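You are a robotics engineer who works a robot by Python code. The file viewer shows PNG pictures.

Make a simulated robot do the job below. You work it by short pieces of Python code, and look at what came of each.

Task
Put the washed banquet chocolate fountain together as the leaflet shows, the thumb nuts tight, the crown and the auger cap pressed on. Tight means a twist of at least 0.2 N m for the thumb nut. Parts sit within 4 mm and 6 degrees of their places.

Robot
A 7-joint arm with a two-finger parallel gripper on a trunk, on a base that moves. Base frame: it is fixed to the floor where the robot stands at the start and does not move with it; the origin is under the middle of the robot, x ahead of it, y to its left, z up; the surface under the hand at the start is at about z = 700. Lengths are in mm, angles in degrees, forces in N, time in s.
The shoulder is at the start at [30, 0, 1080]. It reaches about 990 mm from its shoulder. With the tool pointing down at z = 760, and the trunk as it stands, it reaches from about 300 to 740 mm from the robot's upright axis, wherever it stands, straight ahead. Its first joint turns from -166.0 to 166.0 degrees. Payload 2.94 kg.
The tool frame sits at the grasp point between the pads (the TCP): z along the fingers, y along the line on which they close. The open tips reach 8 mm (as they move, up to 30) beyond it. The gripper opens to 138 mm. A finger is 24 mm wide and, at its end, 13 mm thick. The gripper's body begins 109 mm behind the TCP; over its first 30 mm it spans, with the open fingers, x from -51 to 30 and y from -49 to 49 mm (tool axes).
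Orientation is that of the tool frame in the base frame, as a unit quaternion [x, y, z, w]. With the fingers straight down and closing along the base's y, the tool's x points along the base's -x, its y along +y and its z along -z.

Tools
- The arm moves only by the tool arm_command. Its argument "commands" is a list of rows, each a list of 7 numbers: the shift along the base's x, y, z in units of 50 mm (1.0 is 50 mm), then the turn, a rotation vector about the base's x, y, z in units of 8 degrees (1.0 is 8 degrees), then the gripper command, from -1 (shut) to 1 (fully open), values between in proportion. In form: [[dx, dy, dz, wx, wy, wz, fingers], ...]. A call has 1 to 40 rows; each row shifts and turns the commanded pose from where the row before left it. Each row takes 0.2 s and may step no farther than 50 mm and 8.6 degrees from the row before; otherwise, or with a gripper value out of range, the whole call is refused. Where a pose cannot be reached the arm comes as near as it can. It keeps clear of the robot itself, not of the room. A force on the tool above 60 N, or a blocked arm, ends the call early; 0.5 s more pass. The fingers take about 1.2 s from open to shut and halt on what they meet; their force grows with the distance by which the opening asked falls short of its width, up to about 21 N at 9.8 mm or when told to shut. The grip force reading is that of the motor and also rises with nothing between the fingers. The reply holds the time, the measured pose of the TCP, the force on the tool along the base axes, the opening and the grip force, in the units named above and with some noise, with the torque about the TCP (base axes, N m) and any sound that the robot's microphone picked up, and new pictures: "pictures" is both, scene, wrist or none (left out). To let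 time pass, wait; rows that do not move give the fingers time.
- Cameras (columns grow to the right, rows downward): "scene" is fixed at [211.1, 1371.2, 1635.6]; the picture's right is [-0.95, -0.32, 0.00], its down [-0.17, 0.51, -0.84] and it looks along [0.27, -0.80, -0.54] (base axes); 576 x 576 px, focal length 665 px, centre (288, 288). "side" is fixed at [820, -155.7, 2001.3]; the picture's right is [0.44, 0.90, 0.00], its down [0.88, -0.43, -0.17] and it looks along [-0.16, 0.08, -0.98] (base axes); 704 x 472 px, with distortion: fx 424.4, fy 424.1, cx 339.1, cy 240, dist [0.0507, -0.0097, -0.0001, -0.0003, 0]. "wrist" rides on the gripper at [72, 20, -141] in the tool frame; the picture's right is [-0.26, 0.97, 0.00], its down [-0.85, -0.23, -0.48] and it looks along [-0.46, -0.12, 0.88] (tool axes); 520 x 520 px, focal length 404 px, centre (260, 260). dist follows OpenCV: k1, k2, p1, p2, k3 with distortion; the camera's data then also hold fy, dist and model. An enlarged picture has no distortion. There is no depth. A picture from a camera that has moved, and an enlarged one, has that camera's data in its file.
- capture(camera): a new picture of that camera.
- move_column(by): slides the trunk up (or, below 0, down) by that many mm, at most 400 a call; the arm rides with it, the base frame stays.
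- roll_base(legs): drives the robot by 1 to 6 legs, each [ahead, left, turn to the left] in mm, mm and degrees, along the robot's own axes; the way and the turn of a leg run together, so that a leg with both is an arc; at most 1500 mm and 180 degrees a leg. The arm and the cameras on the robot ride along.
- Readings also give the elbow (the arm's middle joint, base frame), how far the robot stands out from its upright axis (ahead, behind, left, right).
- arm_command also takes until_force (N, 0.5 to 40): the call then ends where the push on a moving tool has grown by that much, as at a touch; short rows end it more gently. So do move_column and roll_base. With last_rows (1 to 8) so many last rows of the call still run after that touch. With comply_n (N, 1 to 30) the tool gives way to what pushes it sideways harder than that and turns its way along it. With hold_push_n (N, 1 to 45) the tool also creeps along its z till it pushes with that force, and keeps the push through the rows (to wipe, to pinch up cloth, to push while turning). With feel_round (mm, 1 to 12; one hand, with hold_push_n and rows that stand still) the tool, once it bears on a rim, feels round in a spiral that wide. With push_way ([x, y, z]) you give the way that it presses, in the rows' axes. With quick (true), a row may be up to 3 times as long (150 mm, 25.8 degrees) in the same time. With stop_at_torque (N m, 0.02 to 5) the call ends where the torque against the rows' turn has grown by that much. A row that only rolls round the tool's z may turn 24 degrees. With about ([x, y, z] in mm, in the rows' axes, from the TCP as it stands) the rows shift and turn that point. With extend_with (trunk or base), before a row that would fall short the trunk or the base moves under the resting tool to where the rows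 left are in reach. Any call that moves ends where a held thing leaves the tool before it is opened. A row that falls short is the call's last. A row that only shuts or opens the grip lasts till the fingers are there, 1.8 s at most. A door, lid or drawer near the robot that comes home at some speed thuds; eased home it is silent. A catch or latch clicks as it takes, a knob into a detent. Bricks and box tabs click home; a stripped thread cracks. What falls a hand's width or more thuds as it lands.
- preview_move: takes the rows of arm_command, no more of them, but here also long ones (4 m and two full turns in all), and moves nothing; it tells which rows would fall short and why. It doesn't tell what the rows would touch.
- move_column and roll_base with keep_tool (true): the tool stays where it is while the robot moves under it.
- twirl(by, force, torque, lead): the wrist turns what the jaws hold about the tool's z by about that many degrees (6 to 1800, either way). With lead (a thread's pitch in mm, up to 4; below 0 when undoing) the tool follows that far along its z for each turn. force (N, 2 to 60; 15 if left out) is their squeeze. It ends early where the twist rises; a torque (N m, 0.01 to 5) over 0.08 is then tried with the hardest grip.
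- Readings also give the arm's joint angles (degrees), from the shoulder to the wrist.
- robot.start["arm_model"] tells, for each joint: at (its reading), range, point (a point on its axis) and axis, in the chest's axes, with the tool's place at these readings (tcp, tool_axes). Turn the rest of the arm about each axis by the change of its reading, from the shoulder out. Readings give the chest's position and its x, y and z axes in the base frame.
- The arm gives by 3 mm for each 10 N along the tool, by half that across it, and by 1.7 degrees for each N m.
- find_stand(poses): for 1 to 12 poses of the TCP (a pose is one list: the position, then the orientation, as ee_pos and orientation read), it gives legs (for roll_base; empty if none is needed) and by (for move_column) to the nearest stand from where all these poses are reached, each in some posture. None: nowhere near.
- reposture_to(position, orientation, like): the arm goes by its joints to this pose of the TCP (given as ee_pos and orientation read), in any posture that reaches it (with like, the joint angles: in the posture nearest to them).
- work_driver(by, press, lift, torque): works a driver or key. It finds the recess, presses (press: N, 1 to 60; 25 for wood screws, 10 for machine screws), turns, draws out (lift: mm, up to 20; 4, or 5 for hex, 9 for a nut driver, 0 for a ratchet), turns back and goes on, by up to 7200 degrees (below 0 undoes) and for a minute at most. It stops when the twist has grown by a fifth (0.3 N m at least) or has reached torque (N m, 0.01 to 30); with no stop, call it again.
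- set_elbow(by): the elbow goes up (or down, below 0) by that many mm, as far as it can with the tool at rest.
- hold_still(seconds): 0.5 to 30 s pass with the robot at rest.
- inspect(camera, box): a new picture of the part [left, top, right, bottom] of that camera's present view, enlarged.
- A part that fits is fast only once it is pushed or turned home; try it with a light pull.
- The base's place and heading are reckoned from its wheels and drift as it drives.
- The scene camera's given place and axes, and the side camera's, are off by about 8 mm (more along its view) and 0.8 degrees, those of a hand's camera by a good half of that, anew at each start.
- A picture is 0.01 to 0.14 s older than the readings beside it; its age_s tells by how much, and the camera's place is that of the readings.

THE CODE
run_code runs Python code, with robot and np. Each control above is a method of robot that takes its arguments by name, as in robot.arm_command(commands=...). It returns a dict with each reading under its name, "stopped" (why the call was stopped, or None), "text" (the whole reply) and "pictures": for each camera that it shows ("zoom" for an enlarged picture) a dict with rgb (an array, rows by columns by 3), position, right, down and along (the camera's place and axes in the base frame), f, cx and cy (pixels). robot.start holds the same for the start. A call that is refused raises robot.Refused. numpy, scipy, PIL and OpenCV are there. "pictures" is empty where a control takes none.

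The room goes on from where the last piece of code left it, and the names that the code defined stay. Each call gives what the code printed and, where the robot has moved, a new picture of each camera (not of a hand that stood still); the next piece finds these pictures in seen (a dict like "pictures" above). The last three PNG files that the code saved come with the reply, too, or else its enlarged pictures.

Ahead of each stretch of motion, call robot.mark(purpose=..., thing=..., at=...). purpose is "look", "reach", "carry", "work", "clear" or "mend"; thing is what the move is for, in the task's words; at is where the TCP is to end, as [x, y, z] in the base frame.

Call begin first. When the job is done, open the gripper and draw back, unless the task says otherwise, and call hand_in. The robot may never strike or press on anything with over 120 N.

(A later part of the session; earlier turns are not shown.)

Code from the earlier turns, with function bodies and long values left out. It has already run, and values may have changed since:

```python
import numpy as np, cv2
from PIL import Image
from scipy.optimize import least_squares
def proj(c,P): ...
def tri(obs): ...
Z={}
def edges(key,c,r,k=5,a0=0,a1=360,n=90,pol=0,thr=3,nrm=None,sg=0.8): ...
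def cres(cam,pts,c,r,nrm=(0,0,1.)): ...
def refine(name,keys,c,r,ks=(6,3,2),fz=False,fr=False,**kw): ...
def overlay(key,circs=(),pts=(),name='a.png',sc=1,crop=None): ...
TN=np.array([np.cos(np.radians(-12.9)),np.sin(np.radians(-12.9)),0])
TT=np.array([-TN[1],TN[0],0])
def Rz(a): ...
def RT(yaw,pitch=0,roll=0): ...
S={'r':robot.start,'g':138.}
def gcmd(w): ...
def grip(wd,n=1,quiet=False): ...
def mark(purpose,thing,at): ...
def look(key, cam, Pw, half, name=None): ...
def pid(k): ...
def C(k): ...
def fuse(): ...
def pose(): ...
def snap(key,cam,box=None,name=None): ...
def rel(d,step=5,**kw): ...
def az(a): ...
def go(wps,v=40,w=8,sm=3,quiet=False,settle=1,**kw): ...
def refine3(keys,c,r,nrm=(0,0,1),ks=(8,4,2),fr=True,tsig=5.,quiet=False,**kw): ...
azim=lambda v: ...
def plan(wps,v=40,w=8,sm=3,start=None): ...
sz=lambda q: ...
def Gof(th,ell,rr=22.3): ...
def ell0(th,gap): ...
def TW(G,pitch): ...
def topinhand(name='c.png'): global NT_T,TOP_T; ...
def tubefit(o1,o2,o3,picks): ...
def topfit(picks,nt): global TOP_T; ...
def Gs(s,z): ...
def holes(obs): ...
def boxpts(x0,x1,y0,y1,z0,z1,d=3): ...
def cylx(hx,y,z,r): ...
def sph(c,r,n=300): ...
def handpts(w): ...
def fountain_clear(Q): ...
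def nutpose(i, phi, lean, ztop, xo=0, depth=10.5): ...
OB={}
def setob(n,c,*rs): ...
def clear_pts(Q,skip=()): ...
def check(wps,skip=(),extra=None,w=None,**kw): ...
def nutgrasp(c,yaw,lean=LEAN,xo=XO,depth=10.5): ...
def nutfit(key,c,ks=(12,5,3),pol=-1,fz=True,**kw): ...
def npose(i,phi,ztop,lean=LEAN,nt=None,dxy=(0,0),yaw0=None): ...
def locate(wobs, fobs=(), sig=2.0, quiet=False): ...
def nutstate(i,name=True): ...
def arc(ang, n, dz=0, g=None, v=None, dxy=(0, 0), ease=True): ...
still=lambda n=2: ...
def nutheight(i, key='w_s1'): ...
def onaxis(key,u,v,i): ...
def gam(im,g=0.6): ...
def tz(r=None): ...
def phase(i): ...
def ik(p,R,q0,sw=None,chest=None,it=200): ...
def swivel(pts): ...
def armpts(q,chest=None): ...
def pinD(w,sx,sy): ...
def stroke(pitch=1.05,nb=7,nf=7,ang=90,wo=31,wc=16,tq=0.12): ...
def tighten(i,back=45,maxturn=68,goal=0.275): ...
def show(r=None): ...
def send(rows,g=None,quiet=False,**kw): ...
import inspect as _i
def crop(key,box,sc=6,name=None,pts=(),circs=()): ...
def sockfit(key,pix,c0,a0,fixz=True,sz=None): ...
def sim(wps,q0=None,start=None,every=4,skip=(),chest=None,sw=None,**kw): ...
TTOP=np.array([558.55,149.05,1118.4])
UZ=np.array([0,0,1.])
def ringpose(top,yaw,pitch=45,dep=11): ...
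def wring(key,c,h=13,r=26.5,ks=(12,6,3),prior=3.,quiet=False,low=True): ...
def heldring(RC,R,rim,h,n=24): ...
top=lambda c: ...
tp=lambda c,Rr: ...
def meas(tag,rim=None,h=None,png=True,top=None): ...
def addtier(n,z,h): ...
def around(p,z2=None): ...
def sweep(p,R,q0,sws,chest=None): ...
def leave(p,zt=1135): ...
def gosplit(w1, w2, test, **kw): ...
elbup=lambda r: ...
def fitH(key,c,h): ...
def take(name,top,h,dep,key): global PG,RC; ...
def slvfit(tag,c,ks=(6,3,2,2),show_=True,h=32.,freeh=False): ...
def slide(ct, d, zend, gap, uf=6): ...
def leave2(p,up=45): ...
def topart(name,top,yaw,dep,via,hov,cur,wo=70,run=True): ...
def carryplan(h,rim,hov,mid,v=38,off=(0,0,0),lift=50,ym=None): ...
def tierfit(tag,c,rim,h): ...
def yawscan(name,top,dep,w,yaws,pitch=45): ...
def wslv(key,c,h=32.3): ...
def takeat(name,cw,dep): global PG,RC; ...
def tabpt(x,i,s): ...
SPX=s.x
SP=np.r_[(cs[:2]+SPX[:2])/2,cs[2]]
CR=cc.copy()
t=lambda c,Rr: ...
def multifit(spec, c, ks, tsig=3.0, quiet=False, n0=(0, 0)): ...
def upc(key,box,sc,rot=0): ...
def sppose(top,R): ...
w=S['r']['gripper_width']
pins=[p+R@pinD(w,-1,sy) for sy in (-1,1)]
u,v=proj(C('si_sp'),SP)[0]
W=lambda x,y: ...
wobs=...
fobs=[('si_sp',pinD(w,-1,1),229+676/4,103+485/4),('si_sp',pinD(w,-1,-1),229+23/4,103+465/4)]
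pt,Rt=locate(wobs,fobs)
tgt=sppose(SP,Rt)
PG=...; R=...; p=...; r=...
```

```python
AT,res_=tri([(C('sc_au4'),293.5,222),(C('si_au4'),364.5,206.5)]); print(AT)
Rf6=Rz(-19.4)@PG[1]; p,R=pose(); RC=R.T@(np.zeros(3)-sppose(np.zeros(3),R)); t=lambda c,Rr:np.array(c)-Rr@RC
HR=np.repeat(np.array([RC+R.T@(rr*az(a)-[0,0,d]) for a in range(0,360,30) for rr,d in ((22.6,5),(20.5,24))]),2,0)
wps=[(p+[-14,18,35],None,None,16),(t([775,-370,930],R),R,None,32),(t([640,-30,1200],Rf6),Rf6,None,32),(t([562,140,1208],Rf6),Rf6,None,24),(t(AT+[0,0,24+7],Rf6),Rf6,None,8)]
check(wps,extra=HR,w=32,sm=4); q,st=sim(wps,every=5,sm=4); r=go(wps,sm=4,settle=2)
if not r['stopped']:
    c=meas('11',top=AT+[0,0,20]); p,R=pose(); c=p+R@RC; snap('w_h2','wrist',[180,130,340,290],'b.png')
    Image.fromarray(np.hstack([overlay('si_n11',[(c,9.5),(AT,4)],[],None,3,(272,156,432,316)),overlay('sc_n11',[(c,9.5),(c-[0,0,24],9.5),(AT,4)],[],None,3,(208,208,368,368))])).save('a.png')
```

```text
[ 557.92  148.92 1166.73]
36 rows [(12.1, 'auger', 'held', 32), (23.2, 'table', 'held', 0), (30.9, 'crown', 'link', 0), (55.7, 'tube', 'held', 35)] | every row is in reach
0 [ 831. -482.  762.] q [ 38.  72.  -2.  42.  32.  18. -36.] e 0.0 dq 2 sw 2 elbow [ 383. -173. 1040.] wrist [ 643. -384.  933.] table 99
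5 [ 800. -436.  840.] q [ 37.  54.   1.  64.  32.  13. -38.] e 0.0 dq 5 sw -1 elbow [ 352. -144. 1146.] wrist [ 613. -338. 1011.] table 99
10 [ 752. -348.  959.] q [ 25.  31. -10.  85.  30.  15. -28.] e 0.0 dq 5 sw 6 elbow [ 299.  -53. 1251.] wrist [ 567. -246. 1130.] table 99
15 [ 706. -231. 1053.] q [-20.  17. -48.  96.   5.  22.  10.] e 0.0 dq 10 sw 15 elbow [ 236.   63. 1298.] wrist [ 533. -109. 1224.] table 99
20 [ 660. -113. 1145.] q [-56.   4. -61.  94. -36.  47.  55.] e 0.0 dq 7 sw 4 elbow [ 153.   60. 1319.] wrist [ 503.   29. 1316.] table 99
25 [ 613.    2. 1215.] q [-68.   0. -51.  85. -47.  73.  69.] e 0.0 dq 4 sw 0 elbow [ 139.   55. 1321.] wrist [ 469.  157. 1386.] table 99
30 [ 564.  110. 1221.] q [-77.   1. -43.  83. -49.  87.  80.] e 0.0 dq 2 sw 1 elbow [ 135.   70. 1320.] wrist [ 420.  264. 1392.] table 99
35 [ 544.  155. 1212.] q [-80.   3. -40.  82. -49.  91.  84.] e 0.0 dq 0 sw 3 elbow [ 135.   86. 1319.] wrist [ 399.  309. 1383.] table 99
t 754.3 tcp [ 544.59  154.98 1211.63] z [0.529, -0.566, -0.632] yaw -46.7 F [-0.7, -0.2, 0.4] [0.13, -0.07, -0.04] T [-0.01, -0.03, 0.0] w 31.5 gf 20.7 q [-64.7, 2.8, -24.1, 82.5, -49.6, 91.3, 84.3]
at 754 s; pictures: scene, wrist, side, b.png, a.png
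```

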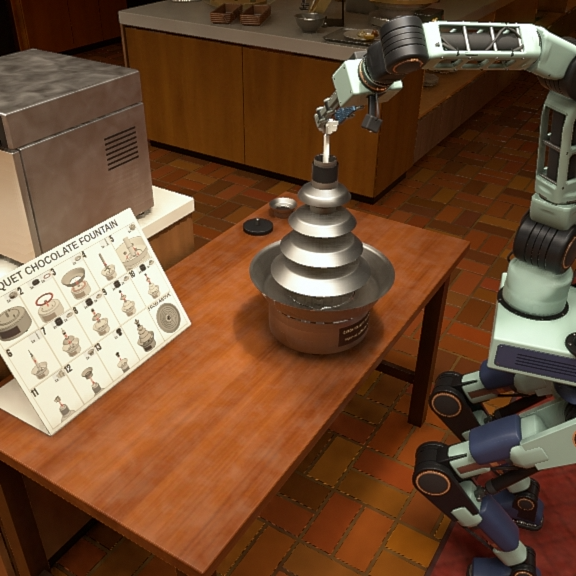

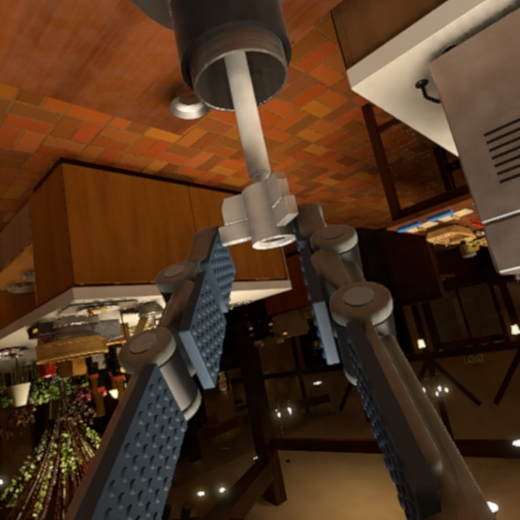

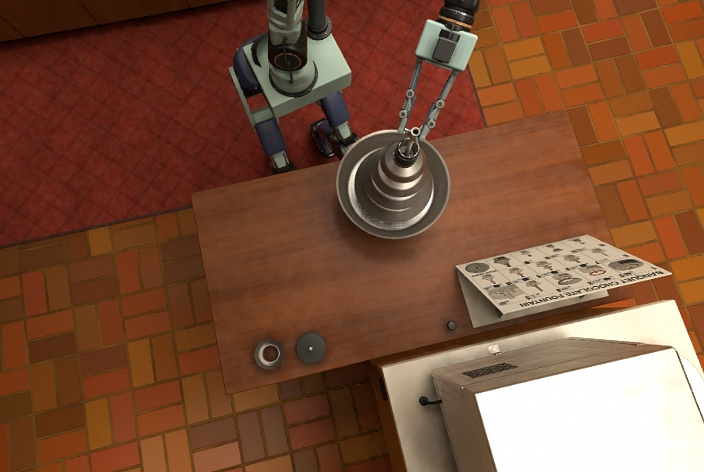

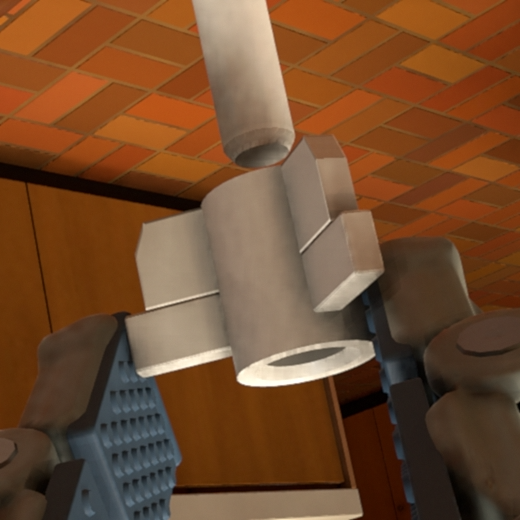

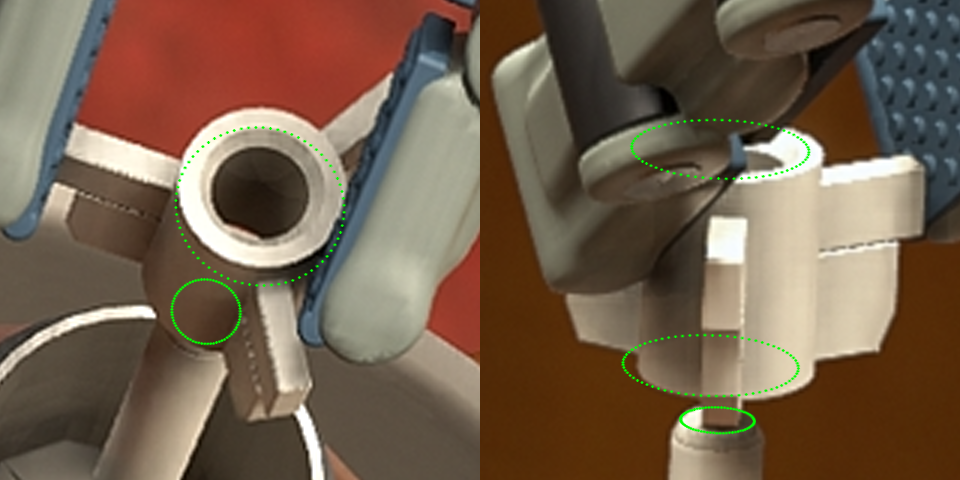

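```python
Si=lambda x,y:(272+x/3,156+y/3); Sc=lambda x,y:(208+(x-480)/3,208+y/3)
c0=tri([(C('si_n11'),*Si(261,187)),(C('sc_n11'),*Sc(737,152))])[0]; print(c0)
b=azim(C('sc_n11')['position']-c0); a=azim(c0-C('si_n11')['position'])
spec=[('si_n11',0,9.5,dict(pol=-1,a0=a-60,a1=a+230),0),('sc_n11',0,9.5,dict(a0=b+15,a1=b+140,pol=-1),0),('sc_n11',24,9.5,dict(a0=b+15,a1=b+70,pol=-1),0),('sc_n11',24,9.5,dict(a0=b-75,a1=b-20,pol=-1),0),('si_n11',24,9.5,dict(a0=a+115,a1=a+160),1)]
ct,n=multifit(spec,c0,(4,2,2),tsig=2); print('bottom - auger top',ct-n*24-AT)
AT2,_=refine('at',[('si_au4',dict(pol=-1))],AT-[0,0,1.3],5,ks=(2,2),fz=True)
tabs=[ct+[0,0,-4.5]+22.64*az(103.4+120*i)+s*1.83*az(193.4+120*i) for i in range(3) for s in (-1,1)]
Image.fromarray(np.hstack([overlay('si_n11',[(ct,9.5,n),(ct-n*24,9.5,n),(AT2,5)],tabs,None,3,(272,156,432,316)),overlay('sc_n11',[(ct,9.5,n),(ct-n*24,9.5,n),(AT2,5)],tabs,None,3,(208,208,368,368))])).save('a.png')
```

```text
[ 556.82  150.39 1197.17]
top [ 556.99  150.55 1197.07] tilt [ 0.7  -0.11] med 0.09 [60, 60, 60, 60, 57]
bottom - auger top [-1.22  1.67  6.34]
at [ 558.    148.93 1165.43] r 4.98 med 0.11 [52]
at 754 s; pictures: a.png
```

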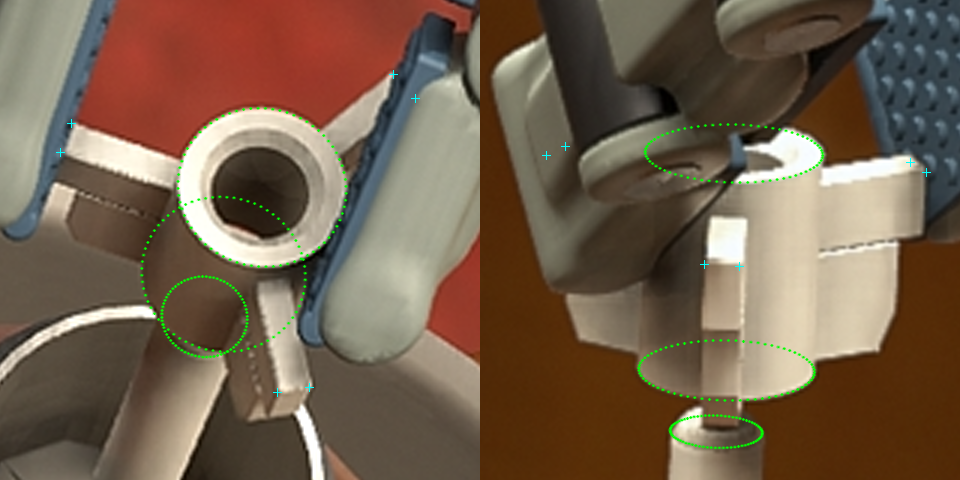

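```python
p,R=pose(); TZ=ct[2]-p[2]; q_=p+[1.3,-1.65,-3.3]; z0=ct[2]-3.3
r=go([(q_,None,None,2.5),(q_+[0,0,-10],None,None,2.5),(q_+[0.5,0.1,1146-z0],None,None,5)],sm=1,settle=0,until_force=4); print('top z %.1f'%(pose()[0][2]+TZ))
if not r['stopped']:
    r=rel([0,0,-21],step=2,until_force=4); print('top z %.1f'%(pose()[0][2]+TZ))
c=meas('12',top=TTOP+[0,0,8]); snap('w_h3','wrist',[170,120,350,300],'b.png')
Image.fromarray(np.hstack([overlay('si_n12',[],[],None,2,(232,116,472,356)),overlay('sc_n12',[],[],None,2,(168,168,408,408))])).save('a.png')
```

```text
t 757.5 tcp [ 546.77  153.78 1159.83] z [0.53, -0.566, -0.632] yaw -46.7 F [-1.5, -0.2, 0.1]  T [0.02, -0.03, 0.01] w 31.5 gf 21.1 q [-64.2, 1.8, -23.4, 92.0, -50.3, 85.9, 91.0]
top z 1145.3
   >> ["stopped in row 11: the force on the tool changed by as much as was asked; the commanded pose now lies on the row's line, as far along as the tool got"]
t 760.1 tcp [ 545.97  154.05 1144.85] z [0.532, -0.567, -0.629] yaw -46.7 F [0.1, 0.1, 0.5]  T [-0.01, -0.03, -0.03] w 31.5 gf 21.3 q [-64.0, 1.7, -23.0, 94.7, -50.7, 84.3, 93.2]
top z 1130.3
at 760 s; pictures: scene, wrist, side, b.png, a.png
```

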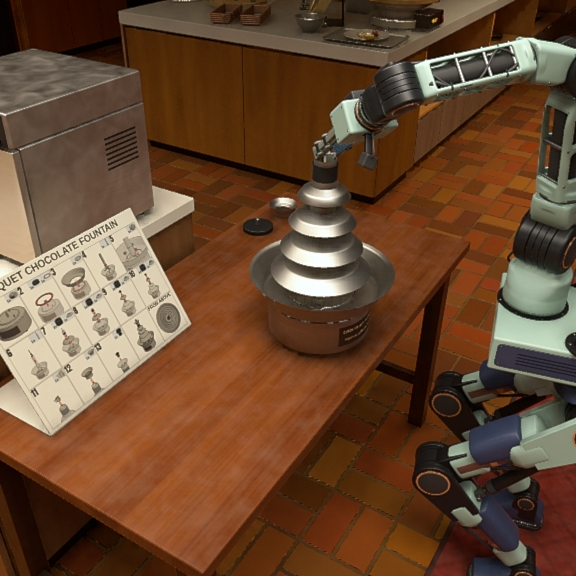

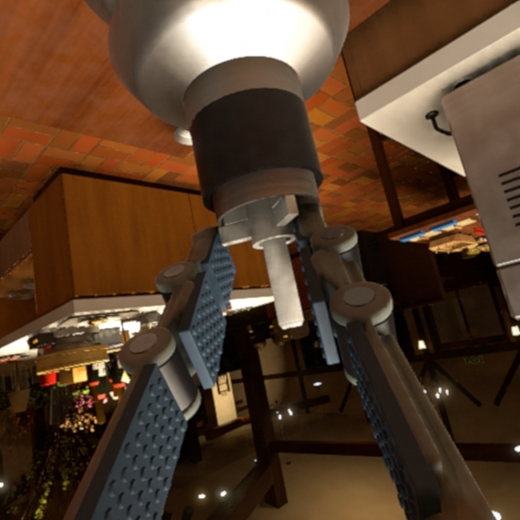

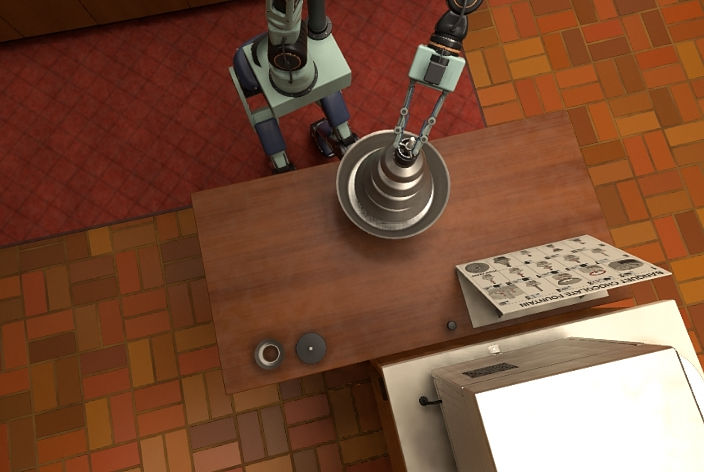

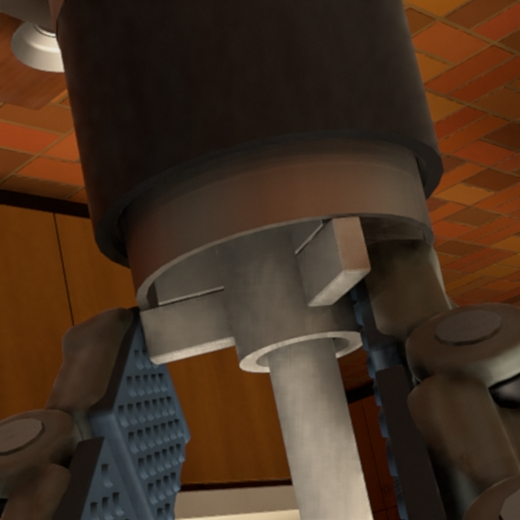

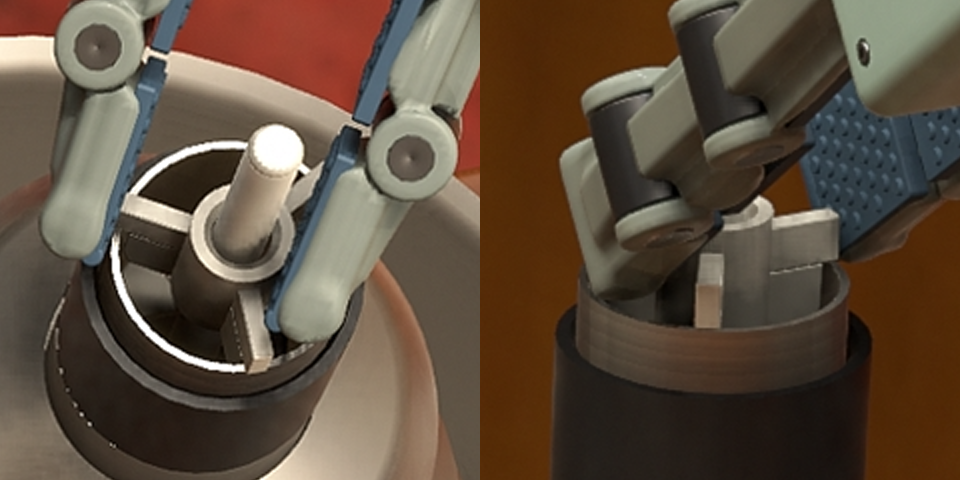

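```python
setob('f_sp',TTOP,(9.5,1106,1130.5),(22.6,1118,1126))
Rcr=RT(-35,33); RCC=np.array([0,0,12.]); pcr=CR-Rcr@RCC; p,R=pose()
wps=[(p+[0,0,18],None,40,9),(p+[-6,6,70],None,44,26),([625,-20,1200],RT(-40,42),80,42),([765,-290,930],Rcr,102,42),(pcr+[0,0,65],Rcr,102,38),(pcr+[0,0,32],Rcr,102,20)]
S['g']=40; check(wps,skip=('f_sp','tube')); check(wps[2:]+[(pcr,Rcr,100,10)],skip=('f_sp','tube','crown','auger','f_s4')); q,st=sim(wps+[(pcr,Rcr)],every=5); S['g']=19
mark('clear','spider',wps[1][0]); grip(40); mark('reach','crown',pcr); r=go(wps)
look('w_cr','wrist',CR-[0,0,10],62); overlay('w_cr',[(CR,43.1),(np.r_[CR[:2],698.3],26.5)],[],'a.png')
look('sc_sp5','scene',TTOP+[0,0,15],40); look('si_sp5','side',TTOP+[0,0,15],40)
tabs=[TTOP+[0,0,7.5]+22.64*az(103.4+120*i)+s*1.83*az(193.4+120*i) for i in range(3) for s in (-1,1)]
Image.fromarray(np.hstack([overlay('si_sp5',[(TTOP+[0,0,12],9.5)],tabs,None,2,(232,116,472,356)),overlay('sc_sp5',[(TTOP+[0,0,12],9.5)],tabs,None,2,(168,168,408,408))])).save('b.png')
```

```text
27 rows [(9.2, 'auger', 'tip', 2), (13.0, 'f_s4', 'tip', 0), (21.2, 'crown', 'tip', 26), (43.1, 'stand', 'tip', 26)] | every row is in reach
26 rows [(15.5, 'stand', 'tip', 25), (22.1, 'table', 'tip', 25), (50.0, 'f_t4', 'tip', 0), (70.9, 'f_s3', 'tip', 0)] | every row is in reach
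0 [ 546.  154. 1148.] q [-64.   2. -23.  94. -51.  85.  93.] e 0.0 dq 1 sw 1 elbow [ 136.   77. 1320.] wrist [ 401.  308. 1319.] table 99
5 [ 555.  128. 1211.] q [-62.   1. -25.  84. -49.  88.  81.] e 0.0 dq 4 sw 0 elbow [ 135.   68. 1320.] wrist [ 411.  276. 1388.] table 99
10 [ 637.  -43. 1175.] q [-44.   3. -42.  83. -27.  64.  47.] e 0.0 dq 6 sw 3 elbow [ 153.   58. 1319.] wrist [ 499.   71. 1380.] table 99
15 [ 707. -178. 1042.] q [-15.  20. -39.  84.   2.  44.  17.] e 0.0 dq 7 sw 15 elbow [ 256.   61. 1289.] wrist [ 577.  -79. 1260.] table 99
20 [ 776. -305.  907.] q [ 12.  44. -26.  66.  19.  41.  -1.] e 0.0 dq 5 sw 18 elbow [ 368.  -26. 1199.] wrist [ 655. -220. 1135.] table 99
25 [ 824. -371.  775.] q [ 21.  66. -22.  44.  22.  39.  -3.] e 0.0 dq 2 sw 20 elbow [ 420.  -91. 1078.] wrist [ 702. -286. 1003.] table 99
27 [ 824. -371.  745.] q [ 21.  68. -21.  45.  23.  37.  -3.] e 0.0 dq 1 sw 20 elbow [ 424.  -92. 1065.] wrist [ 702. -286.  973.] table 99
t 760.8 tcp [ 545.75  153.99 1145.12] z [0.531, -0.567, -0.629] yaw -46.7 F [-0.8, -1.0, 0.7] [-0.47, -0.75, 0.49] T [-0.05, 0.01, -0.04] w 39.8 gf 0.0 q [-64.0, 1.7, -23.0, 94.6, -50.7, 84.4, 93.2]
t 766.8 tcp [ 824.41 -372.59  776.46] z [0.448, -0.314, -0.837] yaw -35.2 F [0.6, -0.5, -0.8]  T [0.0, -0.02, 0.01] w 101.9 gf 0.0 q [20.9, 66.2, -22.6, 43.8, 23.3, 39.8, -2.9]
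at 767 s; pictures: scene, wrist, side, a.png, b.png
```

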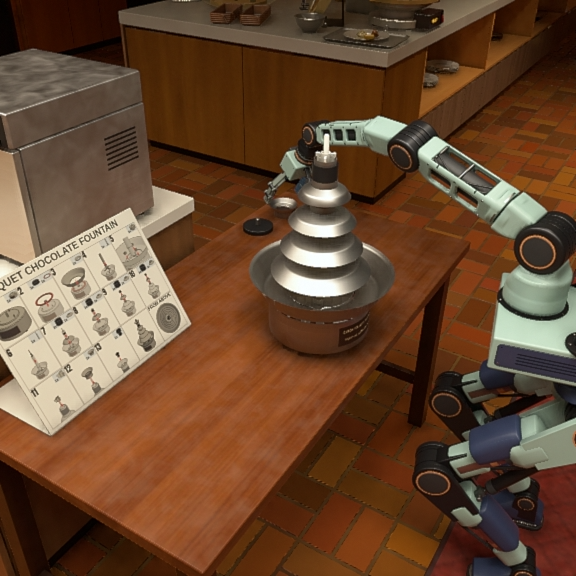

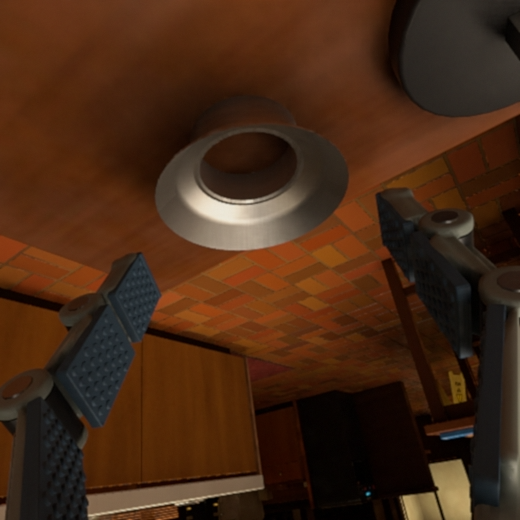

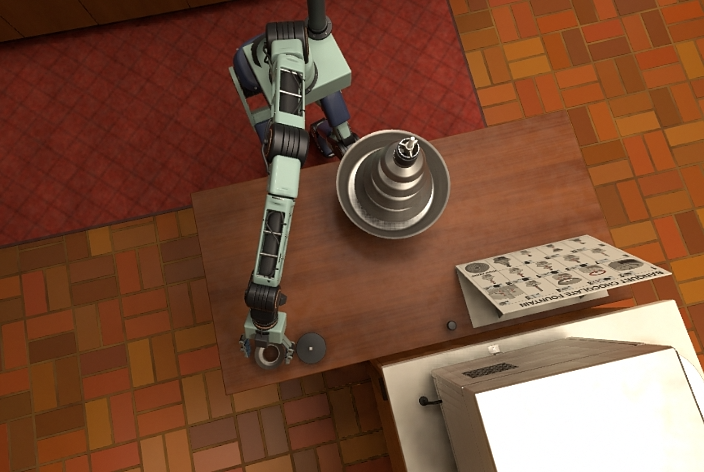

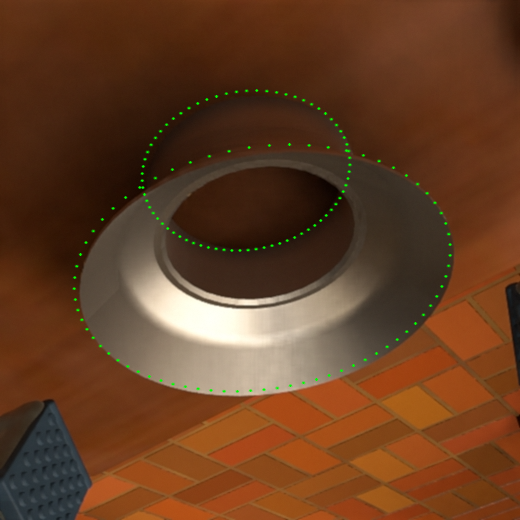

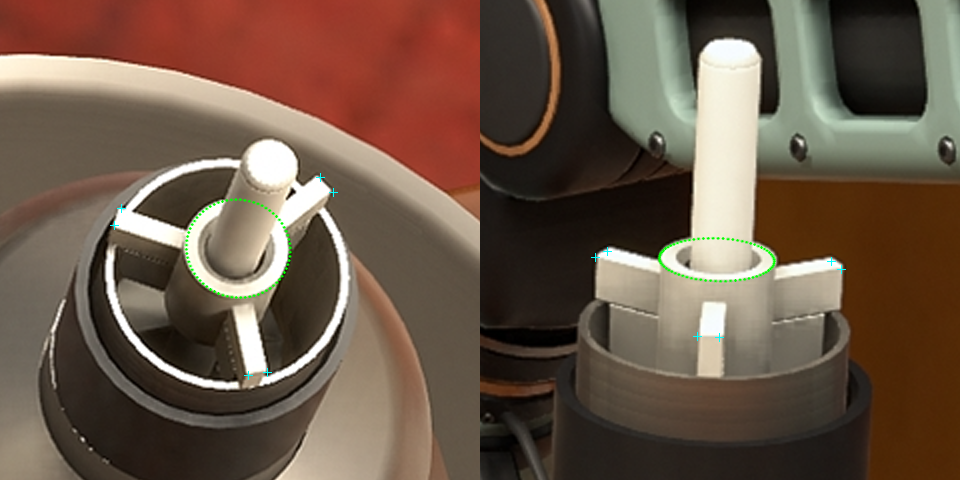

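```python
def wrim(key,c,r=43.1,ks=(9,4,2)):
    cam=C(key); c0=np.array(c,float); c=c0.copy()
    for k in ks:
        e=edges(key,c,r,k=k); s=least_squares(lambda x:np.r_[cres(cam,e,x,r,UZ),(x-c0)/3],c,loss='cauchy',f_scale=.7); c=s.x
    print('rim',c,c-c0,'med %.2f'%np.median(abs(s.fun)),len(e)); return c
cw=wrim('w_cr',CR+[0,0,1]); p,R=pose()
r=go([(cw-R@RCC,None,97,7)],sm=1,until_force=4)
if not r['stopped']:
    r=grip(72); PG=pose(); OB.pop('crown'); snap('w_h0','wrist',[120,110,400,390])
    Rf7=Rz(-10)@PG[1]; mark('carry','crown',np.r_[TTOP[:2],1145]-Rf7@RCC)
    p,R=pose(); r=go([(p+[0,0,22],None,None,7)],settle=2); snap('w_h1','wrist',[120,110,400,390])
    Image.fromarray(np.hstack([Z['w_h0']['rgb'],Z['w_h1']['rgb']])).save('a.png')
    p,R=pose(); c2,_,n2=refine3(['w_h1'],p+R@RCC,43.1,ks=(8,4,2)); RC=R.T@(c2-p); print(RC)
```

```text
rim [ 830.21 -375.35  735.97] [ 1.36 -0.23 -0.07] med 0.18 88
t 768.6 tcp [ 824.86 -370.33  745.95] z [0.447, -0.313, -0.838] yaw -35.1 F [-0.1, -0.5, -0.1]  T [0.0, -0.04, -0.04] w 96.7 gf 0.0 q [20.9, 68.4, -21.9, 44.5, 23.5, 36.9, -3.1]
t 769.3 tcp [ 824.86 -370.33  746.11] z [0.447, -0.313, -0.838] yaw -35.1 F [0.6, 0.4, -0.5] [-0.1, 0.01, 0.07] T [0.01, -0.04, 0.01] w 85.5 gf 20.4 q [20.9, 68.4, -21.9, 44.5, 23.5, 36.9, -3.1]
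t 771.0 tcp [ 824.57 -370.72  769.01] z [0.447, -0.314, -0.838] yaw -35.2 F [0.7, 0.2, -0.7] [0.44, -0.29, -0.86] T [0.02, 0.01, -0.02] w 85.5 gf 20.5 q [20.9, 66.7, -22.2, 44.2, 23.0, 39.0, -2.8]
circle [ 829.88 -374.55  758.63] r 43.10 tilt [-0.07  0.1 ] med 0.15 [75]
[ 0.19 -0.09 12.27]
at 771 s; pictures: scene, wrist, side, a.png
```

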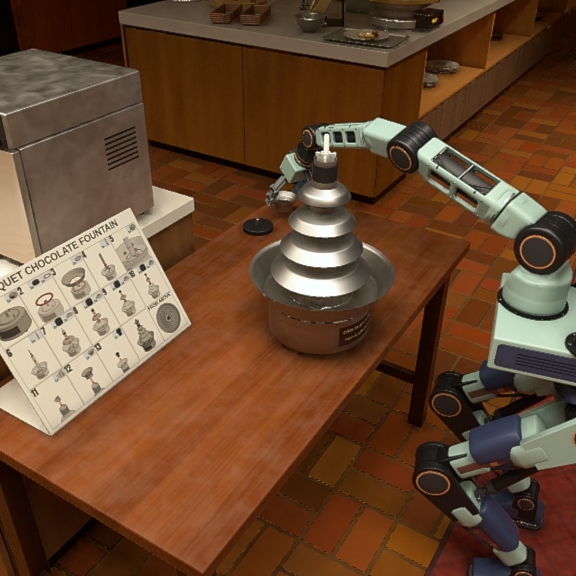

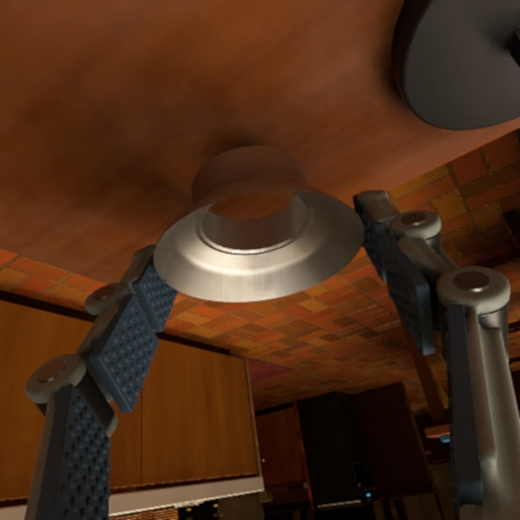

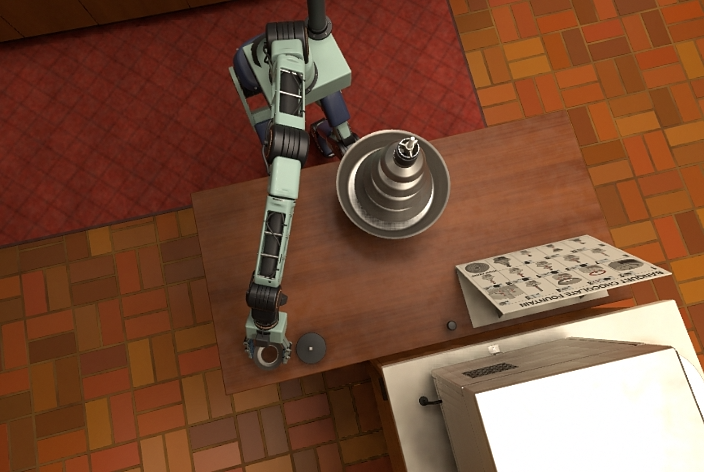

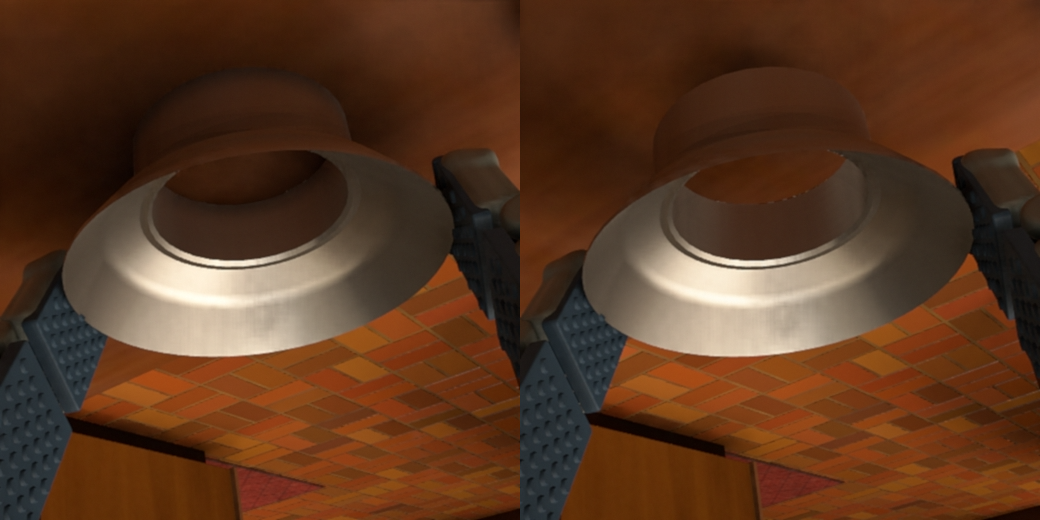

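```python
t=lambda c,Rr:np.array(c)-Rr@RC; p,R=pose(); HC=36.7
HR=np.repeat(np.array([RC+R.T@(rr*az(a)-[0,0,d]) for a in range(0,360,20) for rr,d in ((43,0),(26.5,HC),(23,HC))]),2,0)
wps=[(p+[-8,12,40],None,None,18),(t([740,-220,1010],R),R,None,34),(t([610,30,1226],Rf7),Rf7,None,34),(t([559,146,1223],Rf7),Rf7,None,24),(t([558.5,149,1205],Rf7),Rf7,None,14),(t(np.r_[TTOP[:2],1126+7+HC],Rf7),Rf7,None,14)]
check(wps,extra=HR,w=86,sm=4); r=go(wps[:-2],sm=4)
if not r['stopped']:
    snap('w_h2','wrist',[120,110,400,390]); p,R=pose(); c2,_,n2=refine3(['w_h2'],p+R@RC,43.1,ks=(8,4,2))
    if np.linalg.norm(R.T@(c2-p)-RC)<3 and n2[2]>np.cos(np.radians(4)):
        r=go(wps[-2:],settle=2); c=meas('13',43,HC)
        Image.fromarray(np.hstack([overlay('si_n13',[(c,43.1),(c-[0,0,17],24.1)],[],None,1.5,(192,76,512,396)),overlay('sc_n13',[(c,43.1),(c-[0,0,HC],26.5)],[],None,1.5,(128,148,448,468))])).save('a.png')
```

```text
33 rows [(7.0, 'f_sp', 'held', 32), (12.5, 'auger', 'held', 27), (15.0, 'tube', 'held', 32), (24.5, 'f_s4', 'held', 32)] | every row is in reach
t 777.2 tcp [ 554.1   151.56 1232.56] z [0.386, -0.385, -0.839] yaw -44.9 F [-0.9, 1.0, -1.6]  T [0.03, -0.03, 0.01] w 85.5 gf 21.1 q [-58.3, 9.2, -33.4, 62.8, -26.1, 96.9, 64.4]
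circle [ 558.64  146.84 1222.19] r 43.10 tilt [ 0.01 -0.03] med 0.12 [82]
t 778.9 tcp [ 554.59  153.93 1180.56] z [0.383, -0.389, -0.838] yaw -45.4 F [0.4, 0.0, -1.6] [-0.1, 0.02, -1.61] T [-0.01, -0.02, 0.01] w 85.5 gf 21.0 q [-60.2, 5.9, -31.9, 75.4, -28.6, 89.7, 71.7]
at 779 s; pictures: scene, wrist, side, a.png
```

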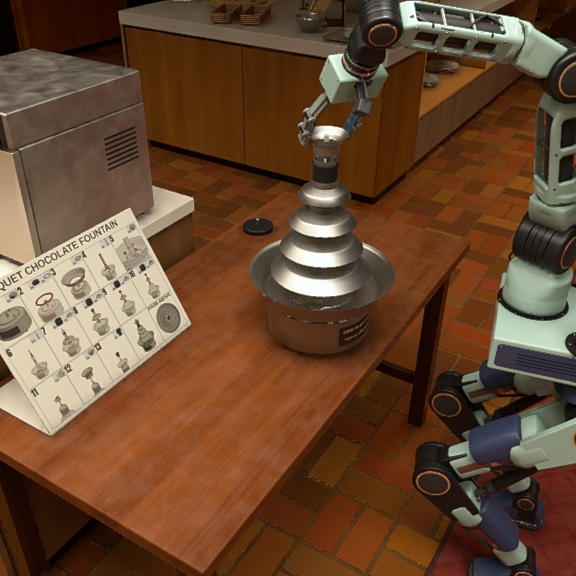

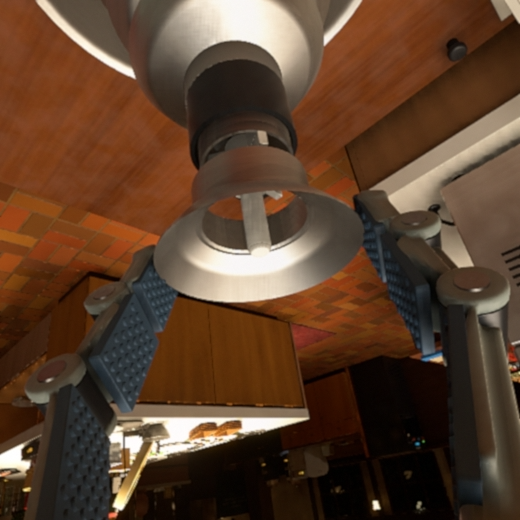

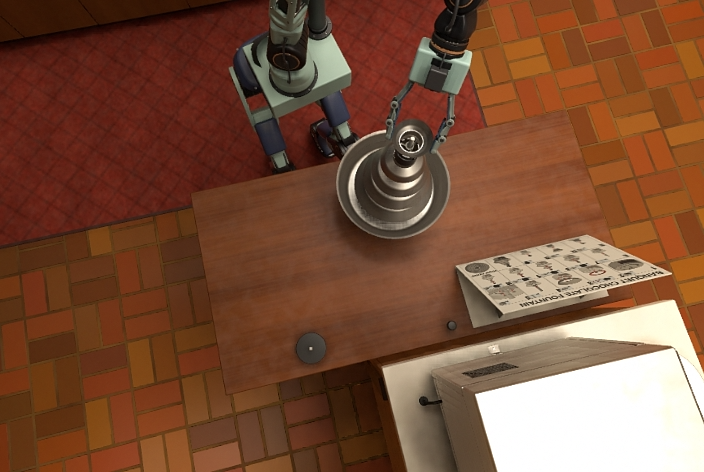

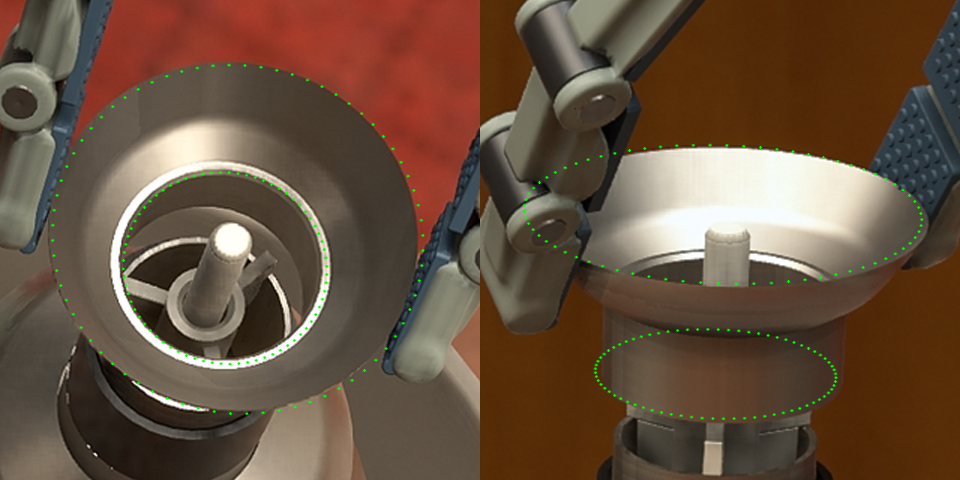

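```python
b=azim(C('sc_n13')['position']-c); a=azim(c-C('si_n13')['position'])
def crownfit(tag,c,a1=(-40,215)):
    spec=[('si_n'+tag,0,43.1,{},0),('sc_n'+tag,0,43.1,dict(a0=b+a1[0],a1=b+a1[1]),0),('sc_n'+tag,HC,26.5,dict(a0=b-80,a1=b+80,thr=1.5),1),('si_n'+tag,17,24.08,dict(pol=1),1)]
    ct,n=multifit(spec,c,(6,4,2,2),tsig=5); print('bottom - tube top',ct-n*HC-TTOP)
    Image.fromarray(np.hstack([overlay('si_n'+tag,[(ct,43.1,n),(ct-n*17,24.1,n),(ct-n*(HC-1),23,n)],[],None,1.5,(192,76,512,396)),overlay('sc_n'+tag,[(ct,43.1,n),(ct-n*HC,26.5,n)],[],None,1.5,(128,148,448,468))])).save('a.png'); return ct,n
ct,n=crownfit('13',c+[-1,-.5,0])
```

```text
top [ 557.75  148.84 1169.09] tilt [ 0.39 -0.49] med 0.16 [58, 39, 58, 60]
bottom - tube top [-1.05  0.11 14.  ]
at 779 s; pictures: a.png
```

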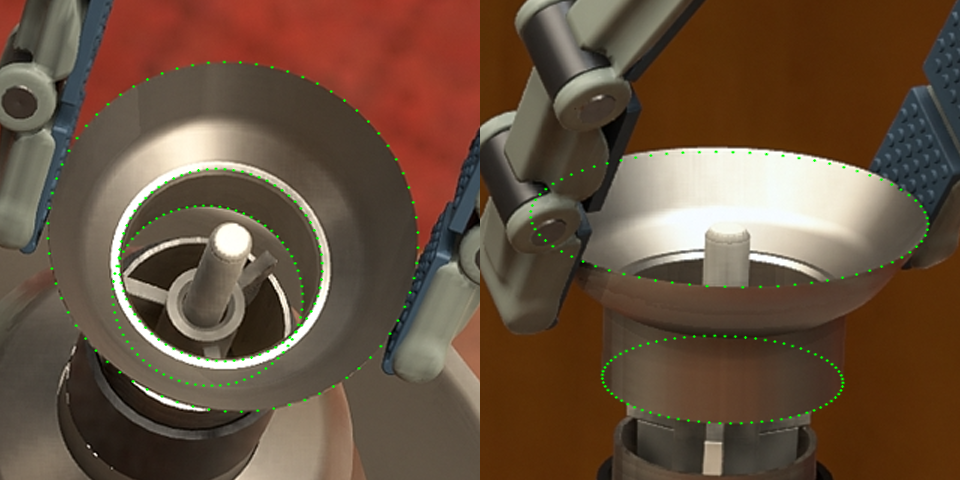

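```python
p,R=pose(); TZ=ct[2]-HC-p[2]; q_=p+[1.0,0,-3]
r=go([(q_,None,None,3),(q_-[0,0,26],None,None,2)],sm=1,settle=0,until_force=4); print('bottom z %.1f'%(pose()[0][2]+TZ)); print(r['text'].split('\n')[-2:])
c=meas('14',43,HC); ct,n=crownfit('14',np.r_[TTOP[:2],pose()[0][2]+TZ+HC])
```

```text
>> ['heard: snap', "stopped in row 14: the force on the tool changed by as much as was asked; the commanded pose now lies on the row's line, as far along as the tool got"]
t 782.2 tcp [ 555.    153.85 1156.41] z [0.382, -0.388, -0.839] yaw -45.4 F [-0.7, 0.3, -1.8]  T [0.04, -0.08, -0.01] w 85.5 gf 20.5 q [-60.4, 4.9, -31.4, 80.3, -29.2, 86.4, 74.2]
bottom z 1108.2
['heard: snap', "stopped in row 14: the force on the tool changed by as much as was asked; the commanded pose now lies on the row's line, as far along as the tool got"]
top [ 558.54  149.08 1145.65] tilt [ 0.39 -0.23] med 0.19 [56, 44, 59, 60]
bottom - tube top [-0.25  0.18 -9.45]
at 782 s; pictures: scene, wrist, side, a.png
```

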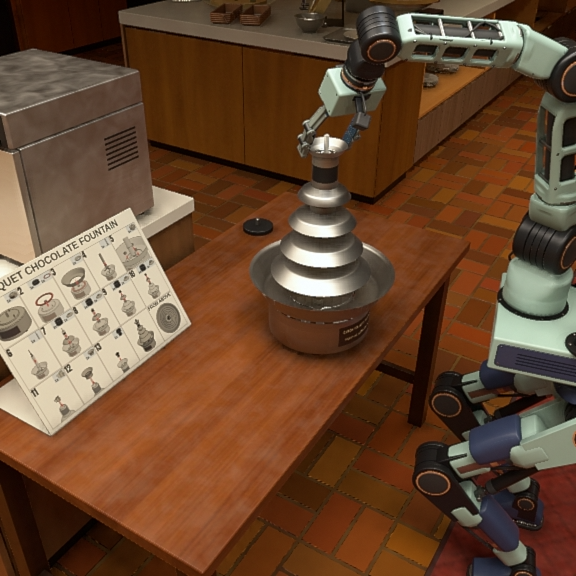

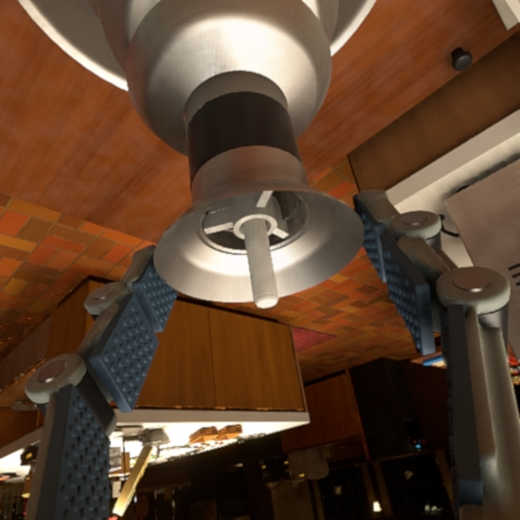

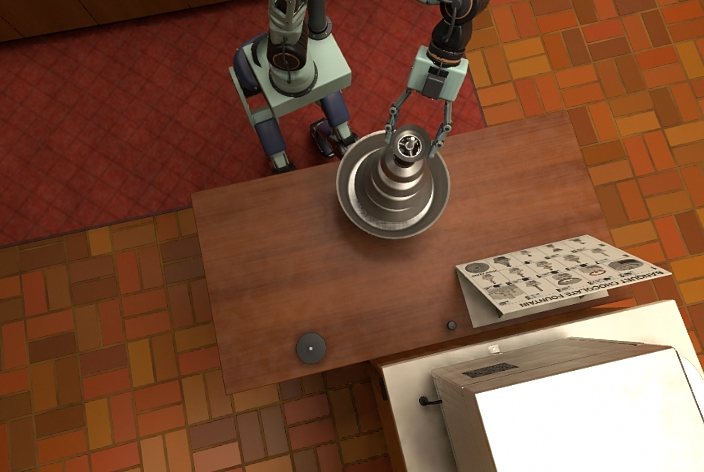

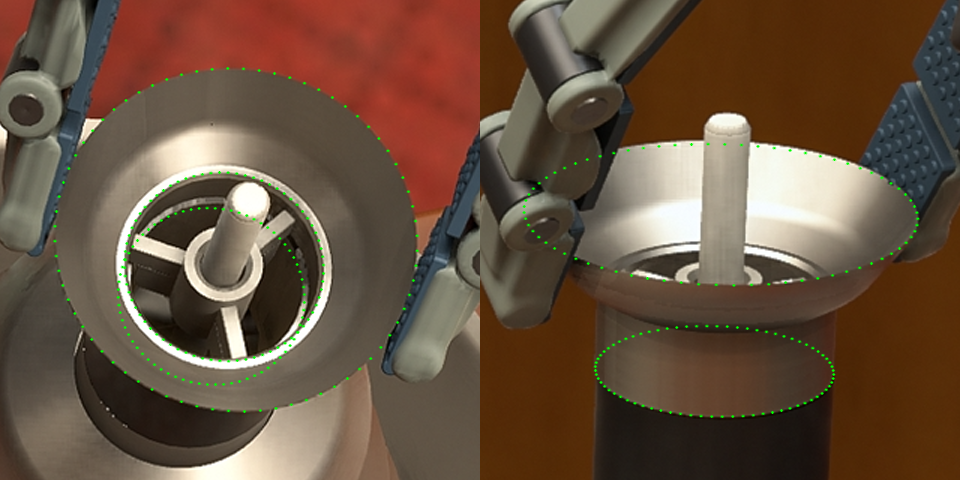

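```python
mark('work','crown',pose()[0])
def vstep(dz,n=2,hold=2): return send([[0,0,dz/n/50,0,0,0,gcmd(S['g'])]]*n+still(hold))
r=vstep(-3.5,3); ca,_=crownfit('14',meas('14',43,HC,top=ct))
r=vstep(+4.7,3); cb,_=crownfit('14',meas('14',43,HC,top=ct)); print(cb-ca)
```

```text
t 783.3 tcp [ 555.18  153.82 1156.48] z [0.385, -0.389, -0.837] yaw -45.4 F [0.0, 1.4, 6.3] [-0.14, 2.05, 6.02] T [-0.04, -0.01, -0.01] w 85.5 gf 20.8 q [-60.3, 4.9, -31.3, 80.4, -29.3, 86.2, 74.2]
top [ 558.51  149.07 1145.61] tilt [ 0.31 -0.38] med 0.16 [56, 35, 59, 60]
bottom - tube top [-0.24  0.27 -9.49]
t 784.4 tcp [ 555.33  153.82 1156.52] z [0.383, -0.387, -0.838] yaw -45.4 F [-1.5, -1.3, -6.5] [-1.0, -0.28, -5.68] T [0.1, -0.08, -0.01] w 85.5 gf 21.0 q [-60.3, 4.9, -31.3, 80.3, -29.2, 86.4, 74.1]
top [ 558.54  149.09 1145.63] tilt [ 0.34 -0.36] med 0.16 [57, 37, 60, 60]
bottom - tube top [-0.23  0.27 -9.47]
[0.03 0.02 0.02]
at 784 s; pictures: scene, wrist, side, a.png
```

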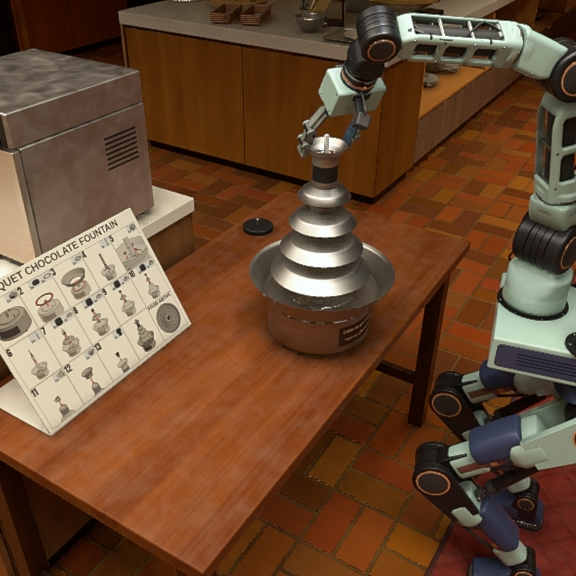

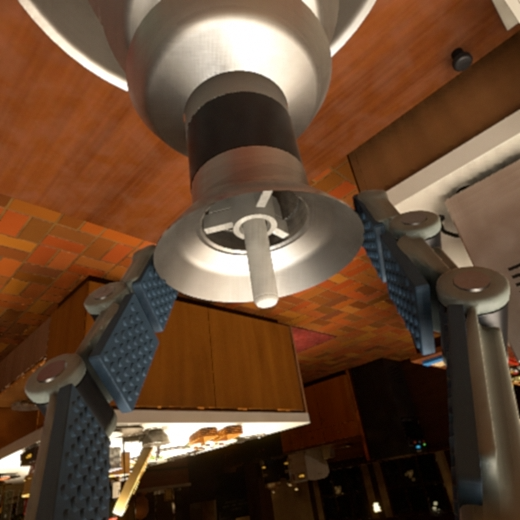

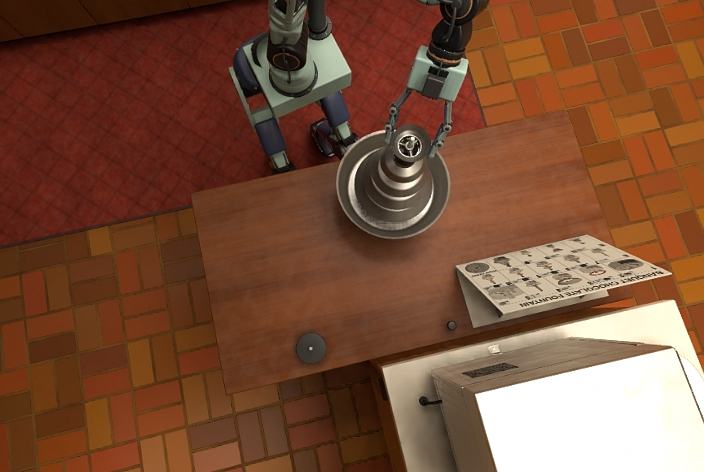

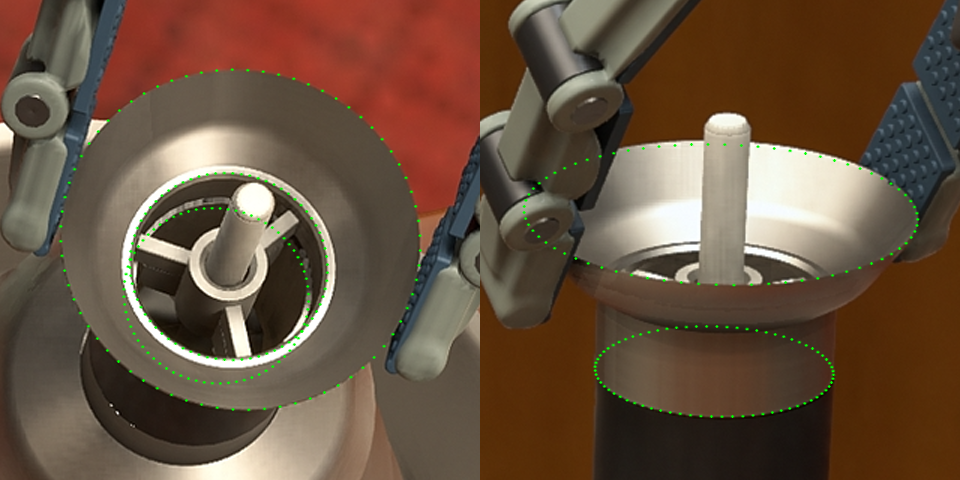

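```python
CP=np.array([991,143,730.]); look('w_cap','wrist',CP-[0,0,15],40,'a.png'); look('si_cap','side',CP-[0,0,15],40); u,v=proj(C('si_cap'),CP)[0]
crop('si_cap',(int(u-60),int(v-60),int(u+60),int(v+60)),5,'b.png'); print(int(u-60),int(v-60),proj(C('w_cap'),CP),OB['cap'])
snap('si_lf','side',[420,200,704,390],'c.png'); print(TN,TT)
```

```text
301 176 [[281.12 298.13]] [(991, 143, 15, 700, 732)]
[ 0.97 -0.22  0.  ] [0.22 0.97 0.  ]
at 784 s; pictures: a.png, b.png, c.png
```

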